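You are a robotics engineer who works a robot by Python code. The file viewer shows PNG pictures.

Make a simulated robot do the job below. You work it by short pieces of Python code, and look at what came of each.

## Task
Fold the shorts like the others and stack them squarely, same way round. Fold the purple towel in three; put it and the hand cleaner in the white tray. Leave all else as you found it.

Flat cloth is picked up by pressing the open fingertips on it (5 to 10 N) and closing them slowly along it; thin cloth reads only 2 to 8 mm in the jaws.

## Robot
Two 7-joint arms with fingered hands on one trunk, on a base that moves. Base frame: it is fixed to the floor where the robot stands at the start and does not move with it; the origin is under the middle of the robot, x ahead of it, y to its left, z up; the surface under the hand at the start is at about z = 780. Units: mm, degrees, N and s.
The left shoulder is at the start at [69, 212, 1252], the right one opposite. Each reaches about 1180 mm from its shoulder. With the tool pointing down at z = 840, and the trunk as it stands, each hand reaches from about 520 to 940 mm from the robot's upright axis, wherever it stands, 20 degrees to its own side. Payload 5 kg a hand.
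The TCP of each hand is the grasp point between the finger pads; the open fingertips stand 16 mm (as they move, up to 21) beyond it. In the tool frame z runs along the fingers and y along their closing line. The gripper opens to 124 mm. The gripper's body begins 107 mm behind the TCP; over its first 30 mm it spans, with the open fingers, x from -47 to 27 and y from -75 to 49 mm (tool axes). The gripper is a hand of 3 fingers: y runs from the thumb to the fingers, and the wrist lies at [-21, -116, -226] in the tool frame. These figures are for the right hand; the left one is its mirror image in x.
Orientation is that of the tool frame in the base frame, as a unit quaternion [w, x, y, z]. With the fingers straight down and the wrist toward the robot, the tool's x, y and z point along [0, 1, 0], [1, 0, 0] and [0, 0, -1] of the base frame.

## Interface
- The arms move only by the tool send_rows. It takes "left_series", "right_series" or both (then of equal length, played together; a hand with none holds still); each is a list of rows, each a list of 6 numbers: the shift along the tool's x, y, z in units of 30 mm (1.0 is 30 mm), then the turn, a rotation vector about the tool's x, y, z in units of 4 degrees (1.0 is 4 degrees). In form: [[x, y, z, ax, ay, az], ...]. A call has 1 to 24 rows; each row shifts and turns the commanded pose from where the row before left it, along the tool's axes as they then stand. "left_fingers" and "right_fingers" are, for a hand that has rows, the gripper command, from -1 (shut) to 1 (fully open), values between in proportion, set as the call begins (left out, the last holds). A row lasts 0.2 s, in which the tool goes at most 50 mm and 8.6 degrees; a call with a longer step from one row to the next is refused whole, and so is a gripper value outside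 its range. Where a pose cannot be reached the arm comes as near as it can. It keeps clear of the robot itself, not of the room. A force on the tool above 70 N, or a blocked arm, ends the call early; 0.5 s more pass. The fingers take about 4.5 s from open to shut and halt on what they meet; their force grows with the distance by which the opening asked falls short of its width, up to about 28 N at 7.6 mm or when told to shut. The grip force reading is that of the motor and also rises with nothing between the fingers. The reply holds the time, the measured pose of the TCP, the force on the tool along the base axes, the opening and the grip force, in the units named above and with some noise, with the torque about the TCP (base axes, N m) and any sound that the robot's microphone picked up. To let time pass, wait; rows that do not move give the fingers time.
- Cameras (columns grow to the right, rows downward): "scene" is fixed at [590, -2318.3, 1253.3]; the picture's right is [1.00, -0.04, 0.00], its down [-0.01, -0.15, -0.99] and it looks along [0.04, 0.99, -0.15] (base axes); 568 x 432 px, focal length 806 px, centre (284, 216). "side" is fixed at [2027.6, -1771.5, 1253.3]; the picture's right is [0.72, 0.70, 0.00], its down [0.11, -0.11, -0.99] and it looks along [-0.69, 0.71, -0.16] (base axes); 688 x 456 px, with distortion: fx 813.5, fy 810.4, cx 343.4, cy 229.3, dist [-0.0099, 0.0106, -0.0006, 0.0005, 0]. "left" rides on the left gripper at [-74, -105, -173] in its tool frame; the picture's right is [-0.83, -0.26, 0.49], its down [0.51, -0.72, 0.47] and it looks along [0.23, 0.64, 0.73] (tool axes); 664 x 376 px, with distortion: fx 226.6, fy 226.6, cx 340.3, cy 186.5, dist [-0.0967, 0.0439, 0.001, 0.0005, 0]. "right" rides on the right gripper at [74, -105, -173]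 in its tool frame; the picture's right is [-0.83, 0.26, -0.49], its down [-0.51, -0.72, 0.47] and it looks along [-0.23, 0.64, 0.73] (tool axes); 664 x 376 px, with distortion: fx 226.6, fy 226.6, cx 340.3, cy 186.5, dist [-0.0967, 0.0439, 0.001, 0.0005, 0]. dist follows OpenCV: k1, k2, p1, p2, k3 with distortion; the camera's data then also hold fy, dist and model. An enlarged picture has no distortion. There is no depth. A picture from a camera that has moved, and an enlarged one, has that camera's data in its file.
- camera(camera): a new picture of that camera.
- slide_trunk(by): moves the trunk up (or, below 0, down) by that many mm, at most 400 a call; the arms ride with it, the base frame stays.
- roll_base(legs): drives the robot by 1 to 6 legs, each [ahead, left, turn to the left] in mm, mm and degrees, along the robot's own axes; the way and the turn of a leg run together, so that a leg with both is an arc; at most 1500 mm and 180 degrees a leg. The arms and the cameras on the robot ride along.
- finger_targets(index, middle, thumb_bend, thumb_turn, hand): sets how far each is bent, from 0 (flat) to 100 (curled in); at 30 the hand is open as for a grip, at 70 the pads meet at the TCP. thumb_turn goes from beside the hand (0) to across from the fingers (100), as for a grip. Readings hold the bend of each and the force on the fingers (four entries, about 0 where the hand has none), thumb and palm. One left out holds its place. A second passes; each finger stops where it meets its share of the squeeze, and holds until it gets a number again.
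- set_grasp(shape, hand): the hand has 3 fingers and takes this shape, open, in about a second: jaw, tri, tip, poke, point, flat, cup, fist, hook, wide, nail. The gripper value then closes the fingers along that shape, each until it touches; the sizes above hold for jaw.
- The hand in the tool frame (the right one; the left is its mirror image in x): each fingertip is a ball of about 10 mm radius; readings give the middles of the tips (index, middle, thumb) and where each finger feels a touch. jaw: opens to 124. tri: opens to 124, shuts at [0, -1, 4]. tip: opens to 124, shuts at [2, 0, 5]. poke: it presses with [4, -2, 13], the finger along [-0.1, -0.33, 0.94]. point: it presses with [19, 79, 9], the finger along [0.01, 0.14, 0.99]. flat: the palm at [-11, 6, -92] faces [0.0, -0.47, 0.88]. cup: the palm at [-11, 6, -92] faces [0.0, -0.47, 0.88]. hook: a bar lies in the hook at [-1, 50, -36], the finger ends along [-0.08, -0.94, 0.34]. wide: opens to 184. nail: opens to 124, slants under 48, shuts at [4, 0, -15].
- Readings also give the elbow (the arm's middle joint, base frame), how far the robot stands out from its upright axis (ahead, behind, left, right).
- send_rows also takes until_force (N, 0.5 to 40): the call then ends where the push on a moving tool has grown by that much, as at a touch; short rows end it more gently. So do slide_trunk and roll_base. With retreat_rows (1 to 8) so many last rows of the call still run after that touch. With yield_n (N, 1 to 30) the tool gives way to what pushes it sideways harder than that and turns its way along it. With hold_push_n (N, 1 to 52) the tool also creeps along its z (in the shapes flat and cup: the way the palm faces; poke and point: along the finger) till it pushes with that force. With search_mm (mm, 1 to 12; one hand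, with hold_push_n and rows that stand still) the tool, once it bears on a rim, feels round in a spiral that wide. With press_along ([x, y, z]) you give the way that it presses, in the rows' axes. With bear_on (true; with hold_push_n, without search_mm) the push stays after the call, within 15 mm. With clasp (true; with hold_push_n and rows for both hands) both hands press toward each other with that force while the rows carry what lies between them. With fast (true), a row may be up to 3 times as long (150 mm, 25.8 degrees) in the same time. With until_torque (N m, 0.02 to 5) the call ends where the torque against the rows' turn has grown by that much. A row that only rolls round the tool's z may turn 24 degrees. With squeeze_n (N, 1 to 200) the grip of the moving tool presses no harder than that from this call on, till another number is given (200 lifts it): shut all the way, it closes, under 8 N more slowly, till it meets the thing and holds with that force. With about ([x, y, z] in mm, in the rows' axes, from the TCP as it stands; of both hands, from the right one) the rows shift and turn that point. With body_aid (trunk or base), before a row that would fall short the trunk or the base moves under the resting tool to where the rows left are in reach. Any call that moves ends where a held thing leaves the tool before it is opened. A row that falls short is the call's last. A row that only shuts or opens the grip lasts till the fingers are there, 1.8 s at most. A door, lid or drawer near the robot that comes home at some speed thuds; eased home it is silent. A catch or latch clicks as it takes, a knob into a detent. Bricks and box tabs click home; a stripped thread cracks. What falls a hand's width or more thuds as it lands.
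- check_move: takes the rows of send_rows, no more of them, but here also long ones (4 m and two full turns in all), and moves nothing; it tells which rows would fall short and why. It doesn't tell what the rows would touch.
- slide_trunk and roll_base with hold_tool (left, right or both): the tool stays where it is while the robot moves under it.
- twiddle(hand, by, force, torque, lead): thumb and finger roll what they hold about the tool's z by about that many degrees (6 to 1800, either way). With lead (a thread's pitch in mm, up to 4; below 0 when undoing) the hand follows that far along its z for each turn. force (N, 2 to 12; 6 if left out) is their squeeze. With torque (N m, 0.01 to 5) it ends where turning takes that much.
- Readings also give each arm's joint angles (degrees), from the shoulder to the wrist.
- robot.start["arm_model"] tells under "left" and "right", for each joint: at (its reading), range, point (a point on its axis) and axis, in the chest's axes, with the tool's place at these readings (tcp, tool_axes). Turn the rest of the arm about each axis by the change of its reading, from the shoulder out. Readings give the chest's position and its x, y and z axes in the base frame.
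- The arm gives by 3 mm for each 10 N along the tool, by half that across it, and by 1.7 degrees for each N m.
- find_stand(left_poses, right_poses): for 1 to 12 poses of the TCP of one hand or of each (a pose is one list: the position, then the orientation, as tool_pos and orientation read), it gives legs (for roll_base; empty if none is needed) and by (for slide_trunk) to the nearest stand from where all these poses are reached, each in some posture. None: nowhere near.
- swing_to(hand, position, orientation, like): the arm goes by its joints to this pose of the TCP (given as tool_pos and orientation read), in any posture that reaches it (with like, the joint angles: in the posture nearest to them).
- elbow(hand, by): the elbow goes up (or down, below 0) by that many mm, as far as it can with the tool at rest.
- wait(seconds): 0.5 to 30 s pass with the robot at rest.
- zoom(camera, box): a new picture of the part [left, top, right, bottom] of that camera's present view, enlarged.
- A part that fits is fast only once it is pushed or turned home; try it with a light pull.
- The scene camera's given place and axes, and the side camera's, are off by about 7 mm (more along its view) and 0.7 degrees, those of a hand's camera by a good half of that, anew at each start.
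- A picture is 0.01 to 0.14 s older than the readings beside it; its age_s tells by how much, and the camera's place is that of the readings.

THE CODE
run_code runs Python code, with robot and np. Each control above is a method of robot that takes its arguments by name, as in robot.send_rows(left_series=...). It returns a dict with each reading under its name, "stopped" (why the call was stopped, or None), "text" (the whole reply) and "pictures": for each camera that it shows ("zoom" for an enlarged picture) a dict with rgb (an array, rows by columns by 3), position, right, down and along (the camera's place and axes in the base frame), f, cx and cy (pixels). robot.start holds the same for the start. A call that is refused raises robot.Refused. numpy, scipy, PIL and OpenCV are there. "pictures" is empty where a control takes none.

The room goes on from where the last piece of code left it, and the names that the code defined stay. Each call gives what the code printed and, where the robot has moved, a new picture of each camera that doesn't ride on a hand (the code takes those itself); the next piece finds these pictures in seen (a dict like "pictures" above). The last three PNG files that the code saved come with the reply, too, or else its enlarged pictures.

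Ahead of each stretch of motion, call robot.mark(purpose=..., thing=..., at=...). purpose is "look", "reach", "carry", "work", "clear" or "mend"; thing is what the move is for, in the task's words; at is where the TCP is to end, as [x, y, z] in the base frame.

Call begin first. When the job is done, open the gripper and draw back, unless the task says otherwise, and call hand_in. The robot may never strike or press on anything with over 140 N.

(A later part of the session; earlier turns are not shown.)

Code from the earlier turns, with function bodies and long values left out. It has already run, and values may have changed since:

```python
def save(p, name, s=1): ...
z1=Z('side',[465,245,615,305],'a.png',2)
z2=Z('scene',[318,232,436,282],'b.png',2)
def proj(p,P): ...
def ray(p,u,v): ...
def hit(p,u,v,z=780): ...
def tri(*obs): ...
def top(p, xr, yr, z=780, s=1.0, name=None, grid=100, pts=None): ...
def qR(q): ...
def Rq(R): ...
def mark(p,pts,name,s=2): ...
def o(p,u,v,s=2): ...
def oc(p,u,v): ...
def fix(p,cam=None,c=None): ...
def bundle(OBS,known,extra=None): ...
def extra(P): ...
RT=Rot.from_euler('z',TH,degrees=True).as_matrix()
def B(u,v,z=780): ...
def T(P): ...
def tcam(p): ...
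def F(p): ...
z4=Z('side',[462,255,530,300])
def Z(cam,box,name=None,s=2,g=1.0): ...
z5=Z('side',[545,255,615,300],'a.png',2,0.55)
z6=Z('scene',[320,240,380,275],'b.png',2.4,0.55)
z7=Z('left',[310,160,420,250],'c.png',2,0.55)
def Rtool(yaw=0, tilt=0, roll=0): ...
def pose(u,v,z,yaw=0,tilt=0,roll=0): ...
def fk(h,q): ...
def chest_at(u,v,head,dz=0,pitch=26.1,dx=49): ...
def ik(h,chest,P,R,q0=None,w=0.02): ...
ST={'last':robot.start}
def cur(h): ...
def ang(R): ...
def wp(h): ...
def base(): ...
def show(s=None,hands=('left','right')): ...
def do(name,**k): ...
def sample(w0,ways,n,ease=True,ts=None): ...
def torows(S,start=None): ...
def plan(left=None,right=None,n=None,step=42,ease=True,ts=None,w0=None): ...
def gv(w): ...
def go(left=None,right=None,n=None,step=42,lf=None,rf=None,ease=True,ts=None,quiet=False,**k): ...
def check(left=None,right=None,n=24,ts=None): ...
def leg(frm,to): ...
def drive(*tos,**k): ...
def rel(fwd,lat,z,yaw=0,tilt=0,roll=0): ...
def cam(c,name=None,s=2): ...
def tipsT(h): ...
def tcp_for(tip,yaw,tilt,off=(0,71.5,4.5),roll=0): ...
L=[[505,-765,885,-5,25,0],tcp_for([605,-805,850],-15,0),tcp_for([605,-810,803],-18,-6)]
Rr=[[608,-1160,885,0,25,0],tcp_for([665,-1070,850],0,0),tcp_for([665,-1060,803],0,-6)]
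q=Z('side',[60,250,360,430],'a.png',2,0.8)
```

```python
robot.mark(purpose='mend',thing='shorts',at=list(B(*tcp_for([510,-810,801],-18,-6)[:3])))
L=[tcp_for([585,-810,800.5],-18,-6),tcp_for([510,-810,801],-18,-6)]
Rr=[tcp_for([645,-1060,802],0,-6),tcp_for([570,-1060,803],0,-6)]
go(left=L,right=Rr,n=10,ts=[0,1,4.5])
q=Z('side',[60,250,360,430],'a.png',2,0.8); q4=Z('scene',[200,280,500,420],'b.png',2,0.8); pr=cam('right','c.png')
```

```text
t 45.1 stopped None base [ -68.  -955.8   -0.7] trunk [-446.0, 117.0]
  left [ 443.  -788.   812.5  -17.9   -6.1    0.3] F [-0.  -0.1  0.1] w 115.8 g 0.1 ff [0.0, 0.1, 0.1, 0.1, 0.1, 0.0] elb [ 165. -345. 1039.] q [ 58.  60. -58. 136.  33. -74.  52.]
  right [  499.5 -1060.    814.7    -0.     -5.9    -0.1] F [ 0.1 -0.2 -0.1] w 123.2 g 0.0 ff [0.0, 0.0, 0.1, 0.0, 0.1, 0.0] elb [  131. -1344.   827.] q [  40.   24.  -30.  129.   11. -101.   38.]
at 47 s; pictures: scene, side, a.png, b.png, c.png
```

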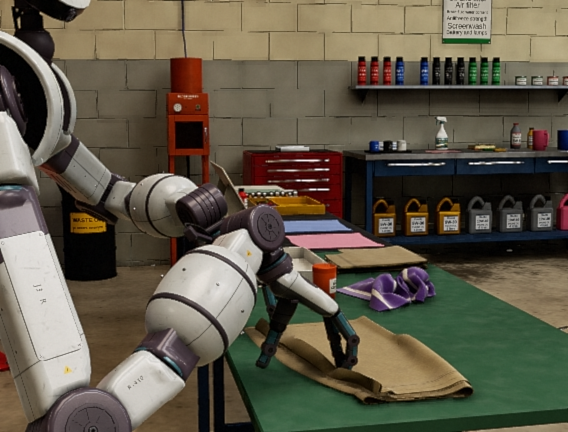

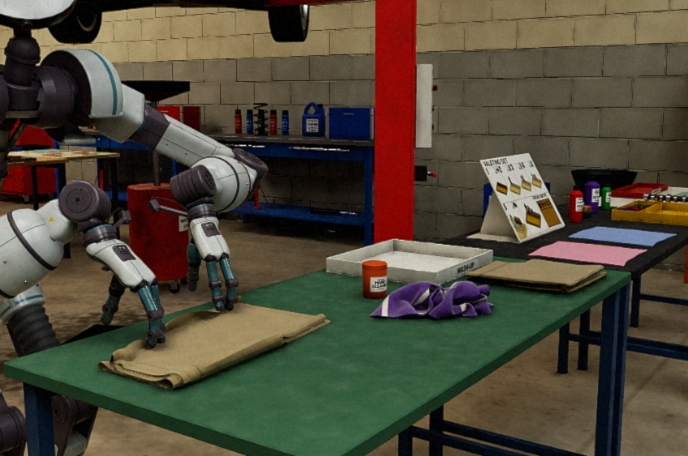

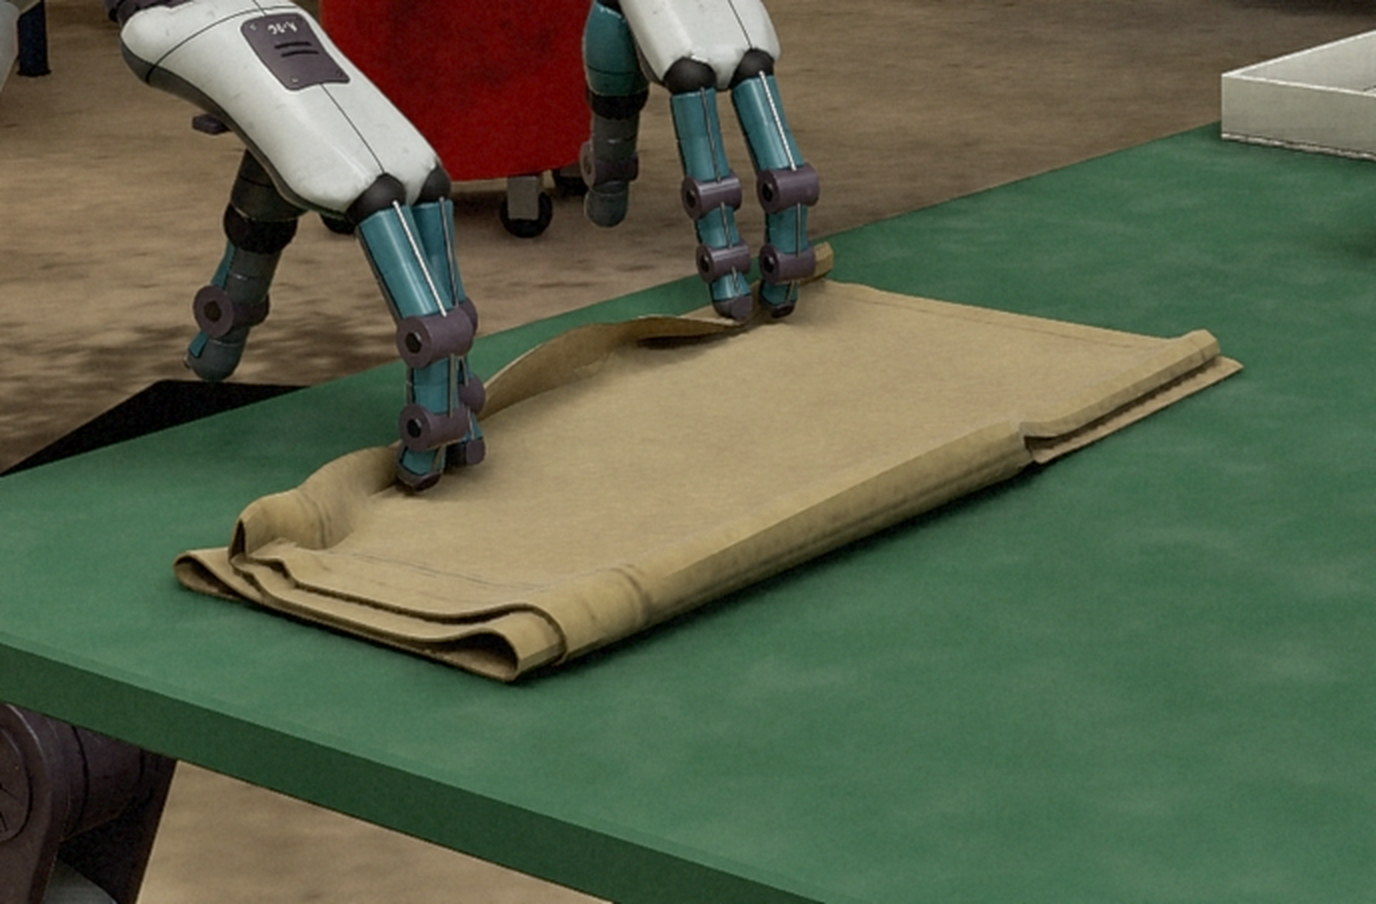

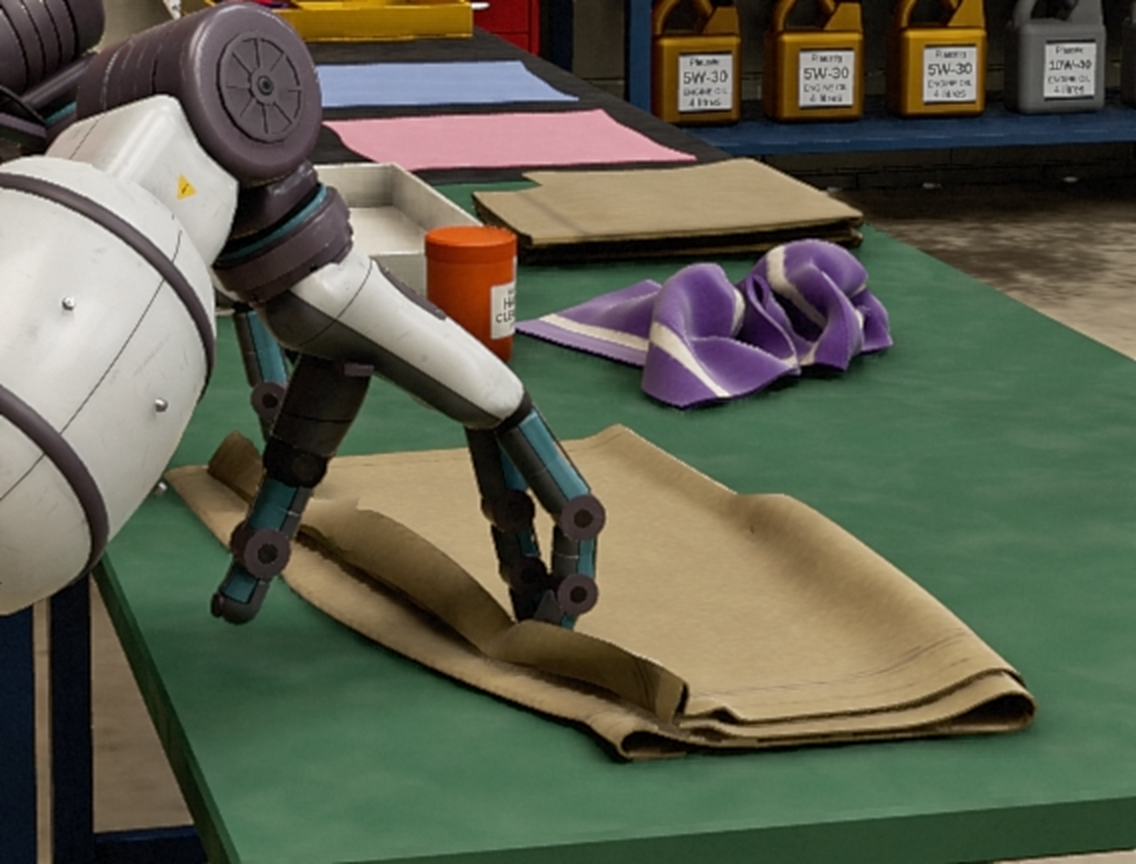

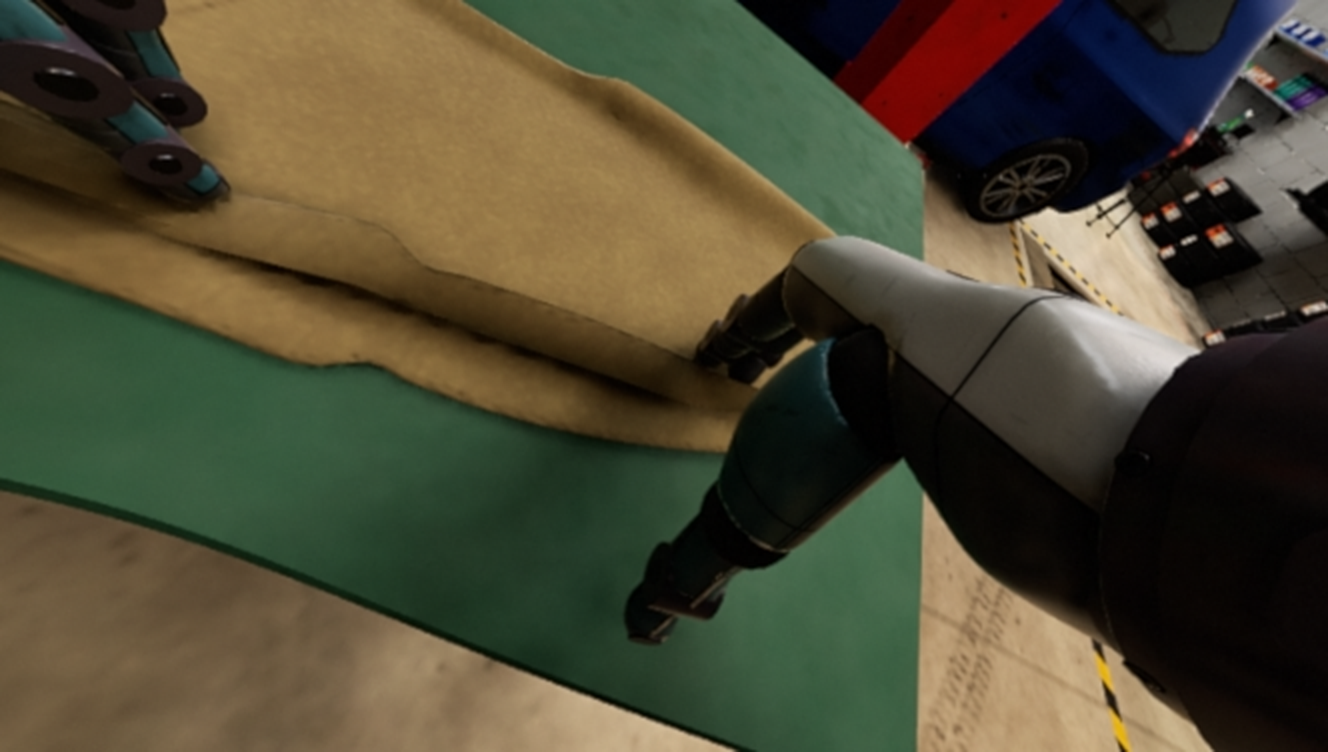

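```python
robot.mark(purpose='mend',thing='shorts',at=list(B(*tcp_for([450,-800,804],-20,-6)[:3])))
L=[tcp_for([485,-806,803],-19,-6),tcp_for([450,-800,804],-20,-6)]
Rr=[tcp_for([545,-1062,805],0,-6),tcp_for([505,-1066,805],0,-6)]
go(left=L,right=Rr,n=8,ts=[0,1,2.4])
q=Z('side',[60,250,360,430],'a.png',2,0.8); q4=Z('scene',[200,280,500,420],'b.png',2,0.8); pr=cam('right','c.png')
```

```text
t 49.3 stopped None base [ -68.  -955.8   -0.7] trunk [-446.0, 117.0]
  left [ 383.1 -775.3  816.2  -20.4   -5.6   -0.1] F [-0.1  0.1  0. ] w 115.8 g 0.0 ff [0.1, 0.0, 0.0, 0.0, 0.0, 0.0] elb [ 125. -318. 1066.] q [ 53.  66. -58. 143.  30. -71.  54.]
  right [  434.  -1065.9   817.3    -0.     -6.     -0.1] F [-0.1  0.4 -0.4] w 123.2 g 0.1 ff [0.0, 0.0, 0.1, 0.0, 0.1, 0.0] elb [   83. -1361.   823.] q [  33.   26.  -30.  137.    9. -103.   39.]
at 51 s; pictures: scene, side, a.png, b.png, c.png
```

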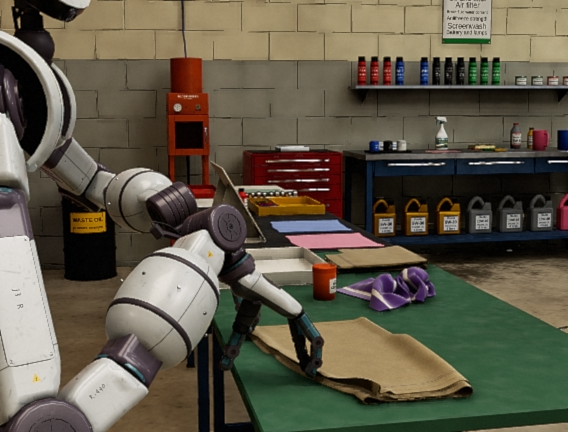

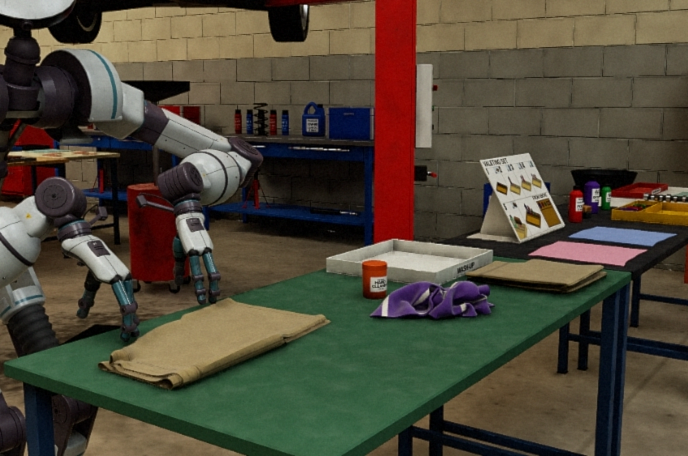

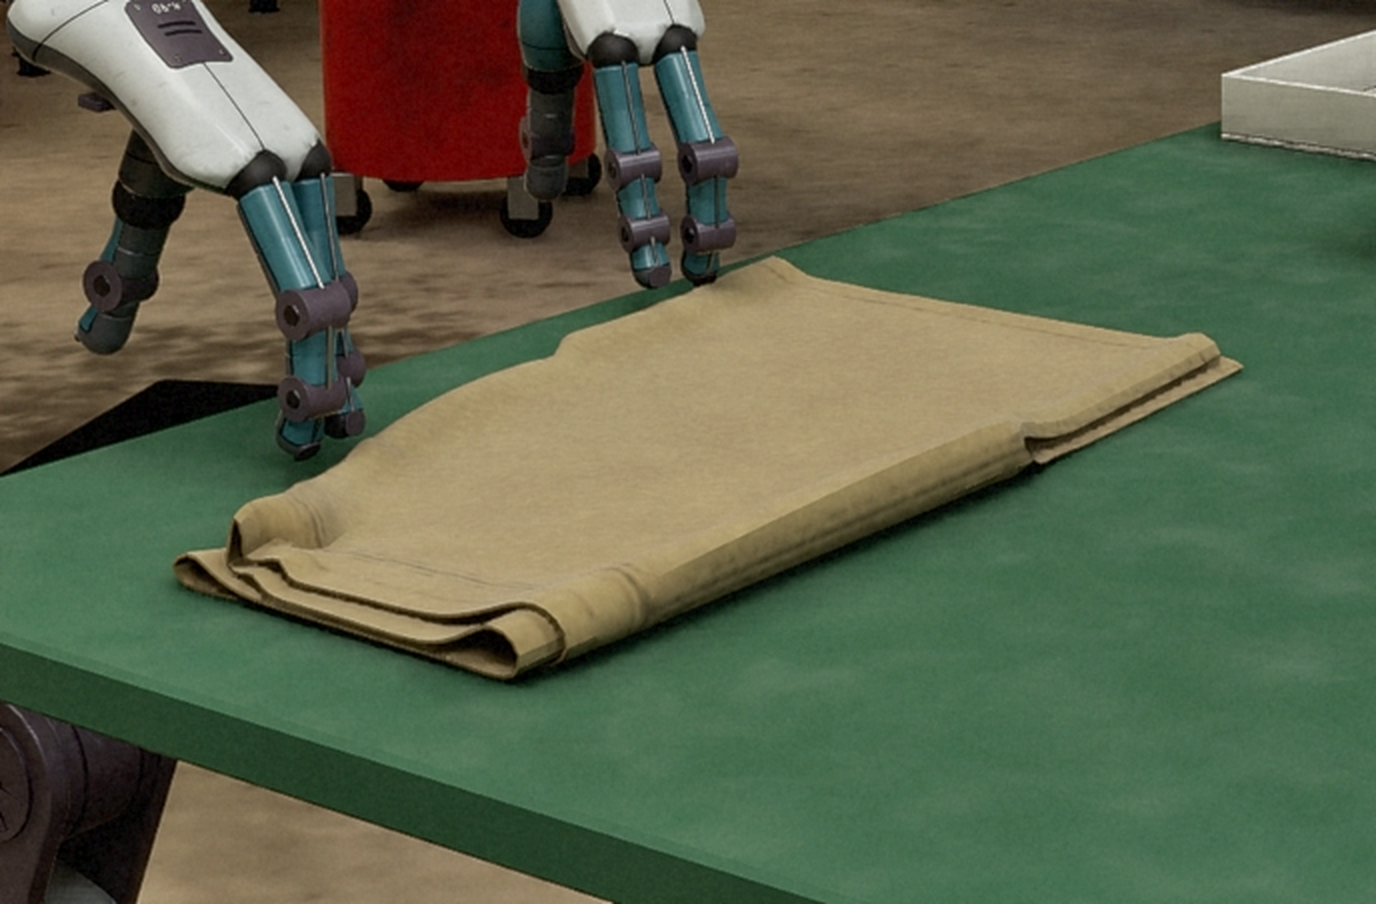

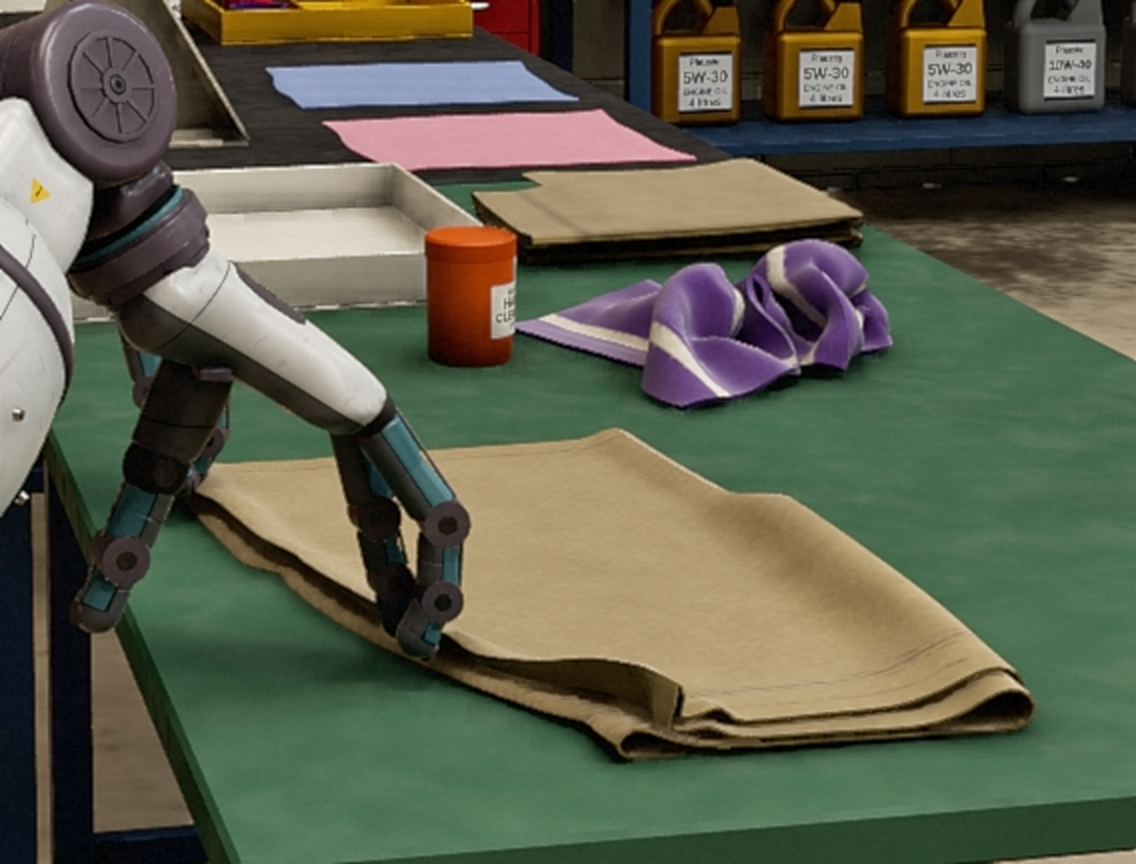

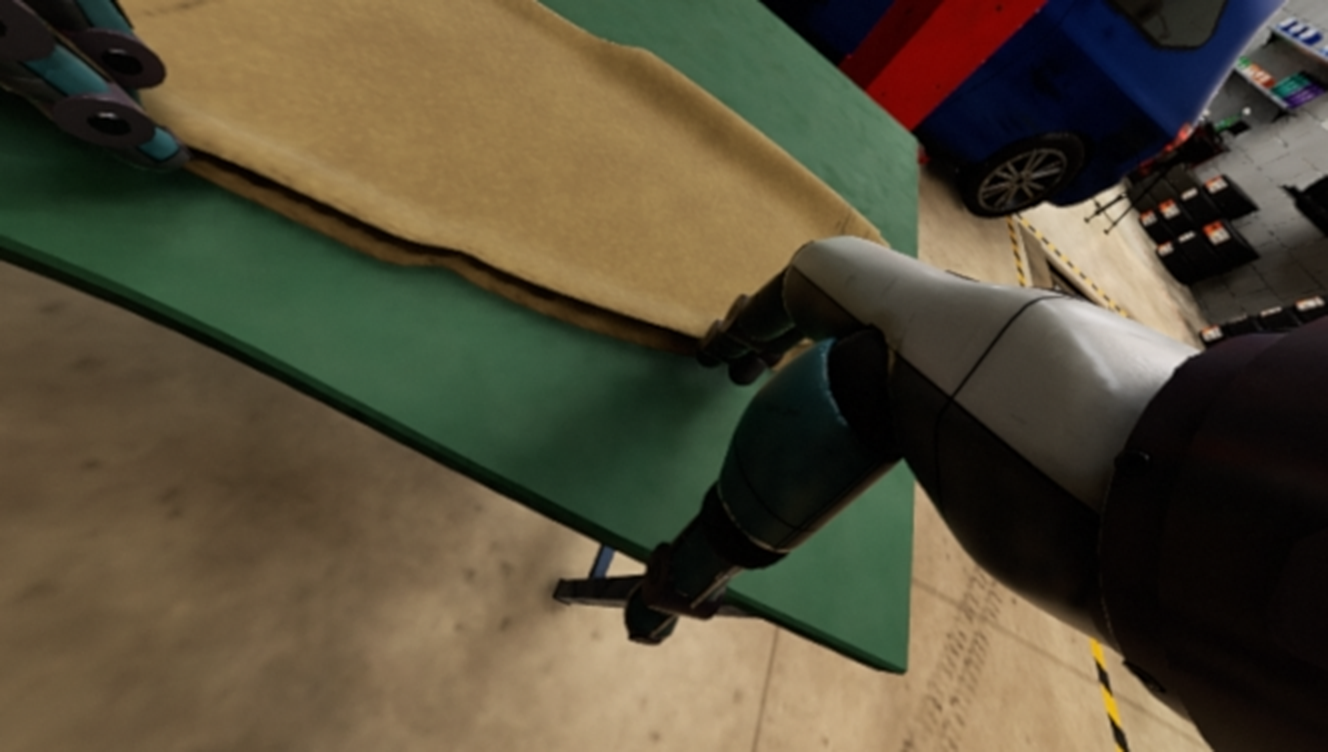

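```python
robot.mark(purpose='mend',thing='shorts',at=list(B(*tcp_for([555,-1178,805],0,-6)[:3])))
L=[[400,-778,860,-18,-4,0],[450,-790,910,-10,0,0],[490,-800,930,0,0,0],[500,-800,935,0,0,0],[505,-800,935,0,0,0]]
Rr=[tcp_for([510,-1085,845],0,-6),tcp_for([600,-1150,855],0,-6),tcp_for([640,-1178,808],0,-6),tcp_for([605,-1178,805],0,-6),tcp_for([553,-1178,804],0,-6)]
go(left=L,right=Rr,n=22,ts=[0,1,2.2,3.4,4.4,6])
q=Z('side',[60,300,260,430],'a.png',2,0.8); q4=Z('scene',[280,320,500,420],'b.png',2,0.8)
```

```text
t 52.1 stopped None base [ -68.  -955.8   -0.7] trunk [-446.0, 117.0]
  left [ 392.1 -776.7  837.9  -19.6   -5.1   -0. ] F [-0.7 -0.3  0.1] w 115.8 g 0.1 ff [0.0, 0.0, 0.0, 0.0, 0.0, 0.0] elb [ 133. -319. 1069.] q [ 55.  66. -56. 144.  33. -73.  54.]
  right [  437.2 -1078.2   851.6     0.2    -5.9    -0. ] F [-0.3  0.4 -0.4] w 123.2 g 0.0 ff [0.1, 0.0, 0.0, 0.0, 0.0, 0.0] elb [  102. -1362.   828.] q [  36.   26.  -27.  139.   12. -107.   38.]
at 53 s; pictures: scene, side, a.png, b.png
```

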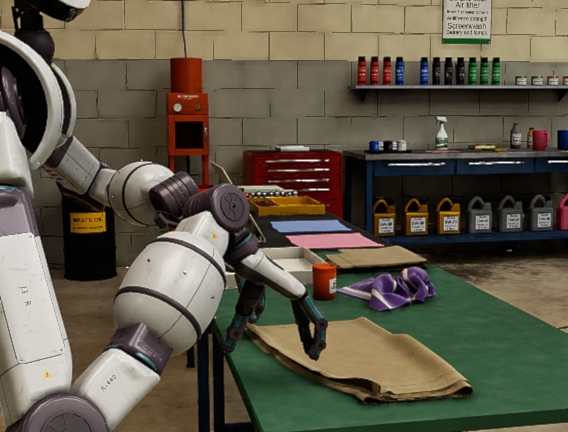

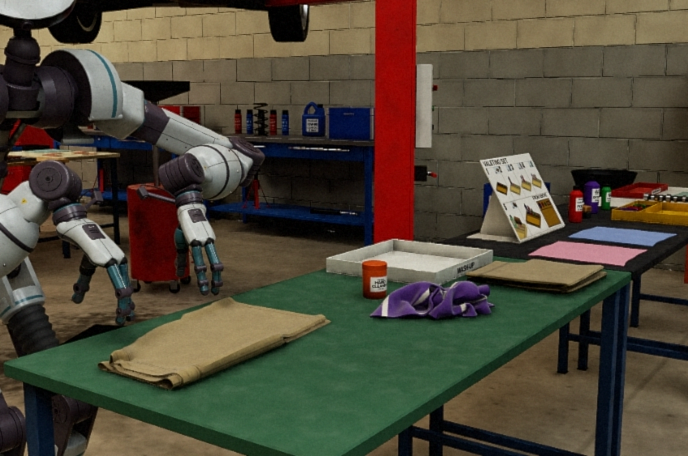

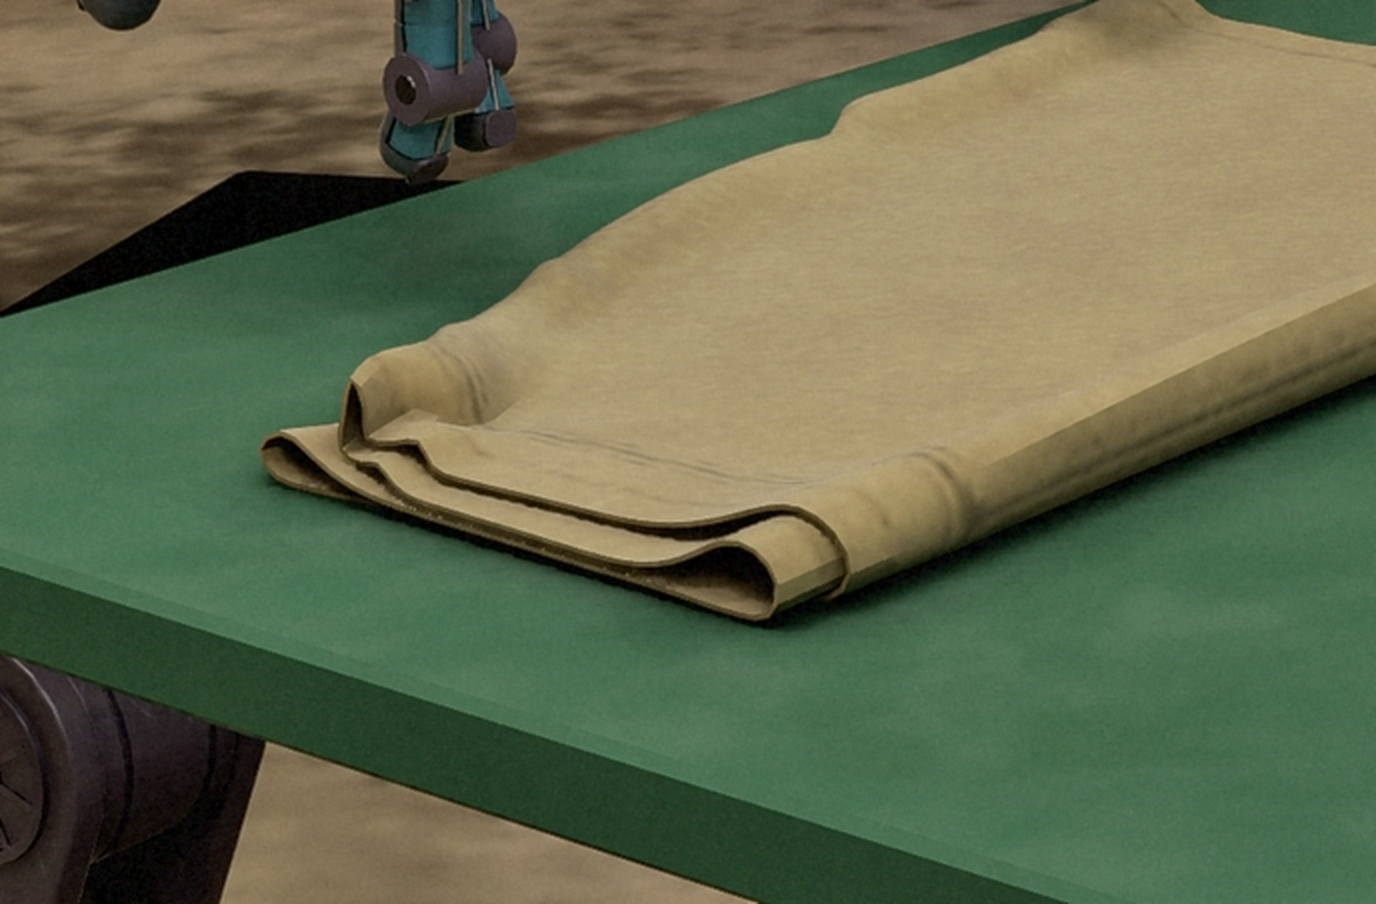

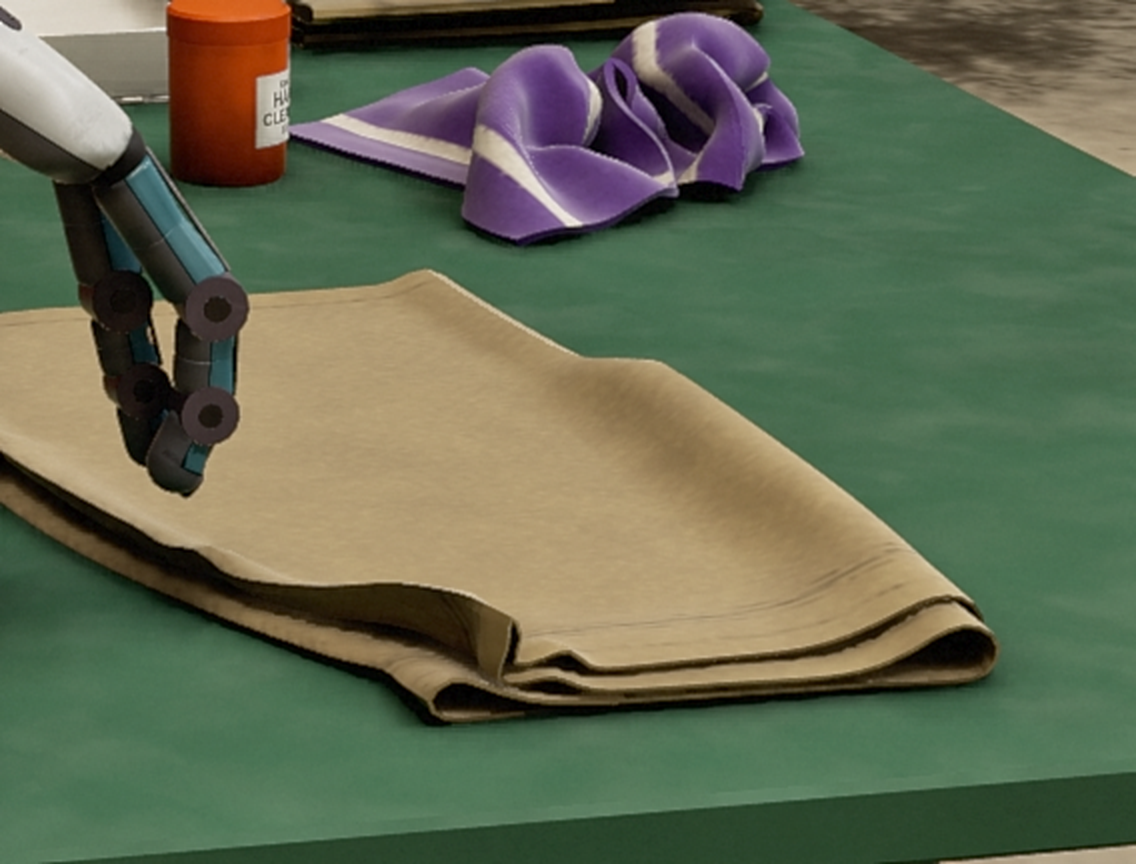

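```python
print(ST['last']['text'])
```

```text
clock: 52.1
left_tool_pos: [521.0, -696.8, 837.9]
left_orientation: [-0.034, 0.763, 0.645, -0.029]
left_wrist_force: [-0.6, -0.4, 0.1]
left_ft_torque: [0.06, -0.08, 0.04]
left_gripper_width: 115.8
left_grasp_force: 0.1
left_shape: jaw
left_bend: [31.0, 30.0, 34.0, 97.0]
left_finger forces: [0.0, 0.0, 0.0, 0.0, 0.0, 0.0]
left_fingertips: [[-8.3, 69.9, 3.6], [15.7, 72.4, 4.2], [-0.4, -72.1, 3.0]]
left_joint angles: [54.9, 66.1, -56.1, 143.8, 32.9, -73.2, 53.8]
left_elbow: [186.0, -291.1, 1068.8]
left hand out of reach, approached as far as the arm can: row 4 (row 4: joint 4 at its end (1 is at the shoulder); short by 12.0 mm and 1.0 degrees)
right_tool_pos: [617.8, -985.9, 851.6]
right_orientation: [-0.033, 0.641, 0.766, -0.04]
right_wrist_force: [-0.4, 0.3, -0.4]
right_ft_torque: [-0.03, -0.1, -0.04]
right_gripper_width: 123.2
right_grasp_force: 0.0
right_shape: jaw
right_bend: [31.0, 30.0, 30.0, 97.0]
right_finger forces: [0.1, 0.0, 0.0, 0.0, 0.0, 0.0]
right_fingertips: [[7.3, 69.7, 4.1], [-15.8, 71.9, 5.6], [-0.1, -72.3, 1.9]]
right_joint angles: [35.9, 26.1, -27.2, 139.1, 12.3, -107.3, 38.4]
right_elbow: [336.9, -1324.0, 828.1]
left joints allow a turn about the tool's z of: [240.0, 0.0]
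right joints allow a turn about the tool's z of: [10.0, -260.0]
trunk travel left (down, up): [-446.0, 117.0]
robot x, y, heading: [99.0, -953.1, 9.3]
stands out: [610.0, 260.0, 720.0, 500.0]
chest position: [148.5, -942.5, 1261.4]
chest axes: [[0.8865, 0.1457, -0.4393], [-0.1622, 0.9868, 0.0], [0.4335, 0.0712, 0.8983]]
at 53 s; pictures: none, as the robot has not moved
```

```python
_show=show
def show(s=None,hands=('left','right')):
    _show(s,hands)
    for ln in ST['last']['text'].split('\n'):
        if any(k in ln for k in('reach','sound','heard','left the','slip','bump','ended')): print('  !!',ln)
_go=go
def go(left=None,right=None,n=None,step=42,lf=None,rf=None,ease=True,ts=None,chk=True,**k):
    if chk:
        t=check(left,right,n=min(n or 24,24),ts=ts)
        if 'every row is in reach' not in t: raise RuntimeError(t)
    return _go(left,right,n,step,lf,rf,ease,ts,**k)
robot.mark(purpose='mend',thing='shorts',at=list(B(*tcp_for([555,-1178,805],0,-6)[:3])))
L=[[470,-790,880,-15,-3,0],[540,-800,915,-5,0,0],[560,-800,930,0,0,0],[565,-800,935,0,0,0]]
Rr=[tcp_for([600,-1150,855],0,-6),tcp_for([640,-1178,808],0,-6),tcp_for([605,-1178,805],0,-6),tcp_for([553,-1178,804],0,-6)]
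go(left=L,right=Rr,n=18,ts=[0,1.2,2.4,3.4,5])
q=Z('side',[60,300,260,430],'a.png',2,0.8); q4=Z('scene',[280,320,500,420],'b.png',2,0.8)
```

```text
t 57.2 stopped None base [ -68.  -955.8   -0.7] trunk [-446.0, 117.0]
  left [ 565.5 -799.2  934.8    0.1   -0.2    0.1] F [-0.2  0.  -0.1] w 115.8 g 0.1 ff [0.0, 0.0, 0.0, 0.0, 0.1, 0.0] elb [ 259. -399. 1037.] q [ 72.  50. -52. 130.  36. -92.  62.]
  right [  482.2 -1178.4   816.3    -0.3    -6.2     0.2] F [-0.5  0.3 -0.7] w 122.9 g 0.0 ff [0.1, 0.0, 0.0, 0.0, 0.0, 0.1] elb [   64. -1421.   851.] q [ 31.  33. -15. 132.  21. -95.  32.]
at 58 s; pictures: scene, side, a.png, b.png
```

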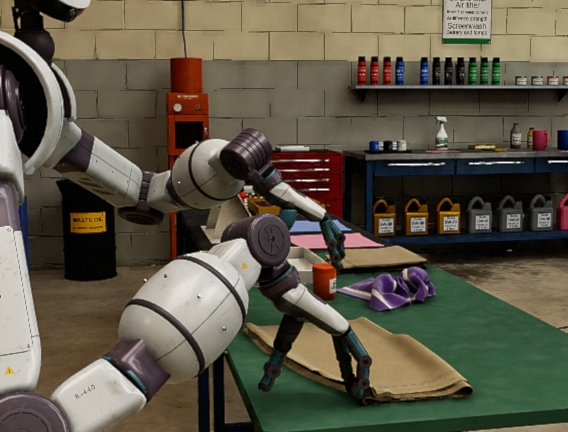

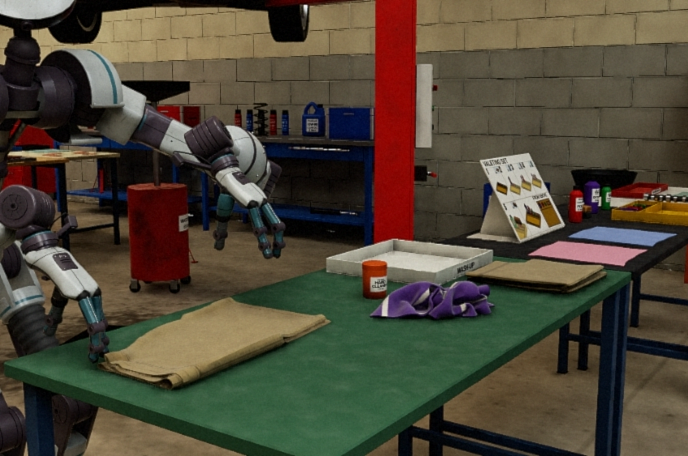

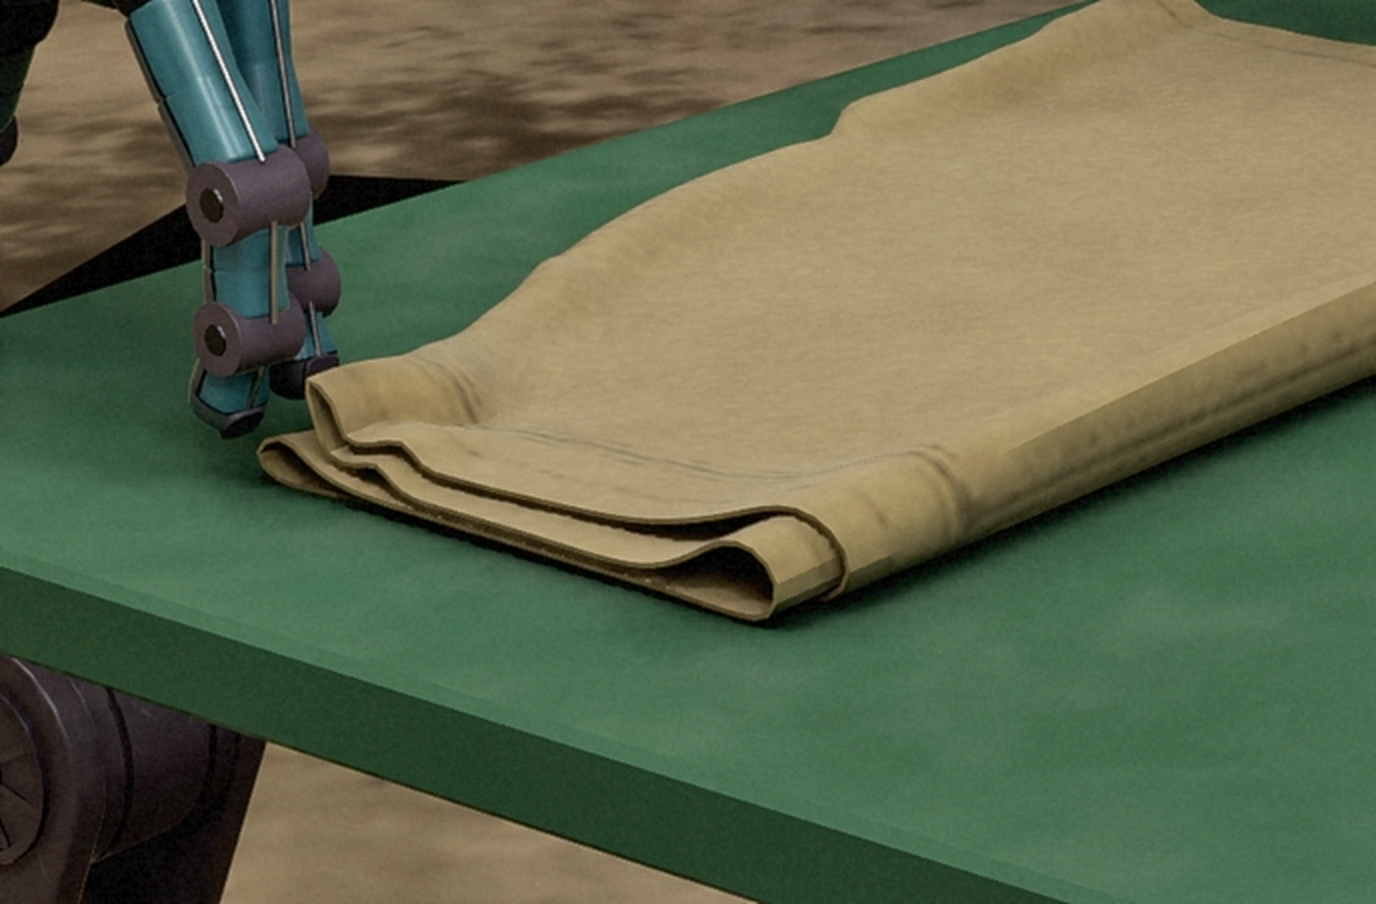

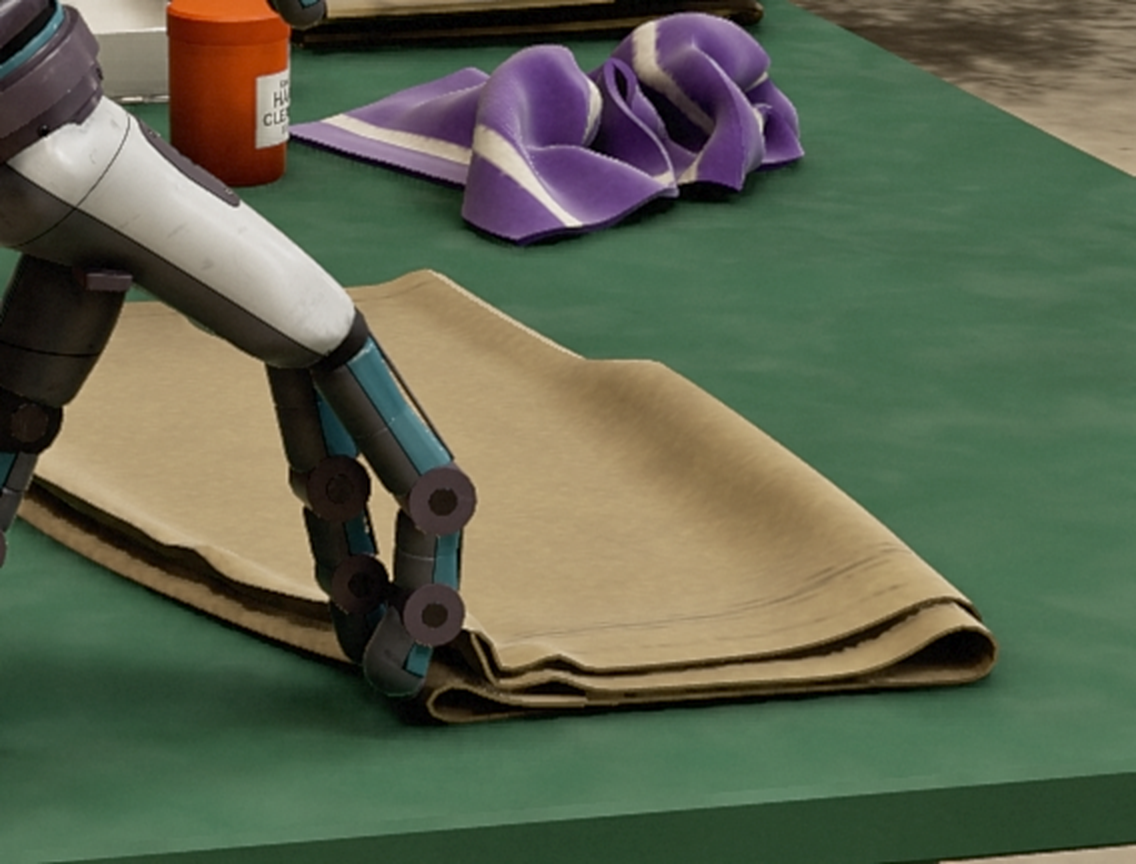

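```python
z9=Z('side',[490,250,560,290],'a.png',2,0.8)
for nm,ob in {'hem corner':[(F(z1),622/2,307/2),(F(z6),396/2.4,343/2.4)],
 'waist left':[(F(z4),680/2,114/2),(F(z6),112/2.4,454/2.4)],
 'waist right':[(F(z4),78/2,392/2),(F(z6),472/2.4,758/2.4),(F(z7),1014/2,128/2)],
 'waist right low':[(F(z4),104/2,495/2),(F(z6),432/2.4,868/2.4),(F(z7),990/2,208/2)],
 'far right':[(F(z5),443/2,600/2),(F(z2),1063/2,477/2)],
 'far right low':[(F(z5),427/2,728/2),(F(z2),1058/2,527/2)],
 'far left':[(F(z5),1098/2,208/2),(F(z2),752/2,323/2)],
 'notch':[(F(z4),1275/2,147/2),(F(z6),533/2.4,413/2.4)]}.items():
    X,e=tri(*ob); print(nm,X.round(1),e)
q=Z('side',[80,270,350,410],'b.png',2,0.8)
top(F(q),(400,850),(-1260,-660),z=787,s=2,grid=50,name='c.png')
```

```text
hem corner [881.8  57.3 802.4] [0.5, 0.5]
waist left [813.5 -43.1 807.8] [0.3, 0.3]
waist right [ 809.8 -224.9  801.7] [0.0, 1.5, 1.4]
waist right low [ 808.4 -213.   785.7] [0.2, 1.1, 1.0]
far right [1075.4 -224.4  808.7] [0.5, 0.5]
far right low [1074.1 -224.5  793. ] [0.9, 0.9]
far left [1074.5   44.7  810. ] [0.6, 0.6]
notch [883.7  -4.1 803.9] [0.2, 0.2]
at 61 s; pictures: a.png, b.png, c.png
```

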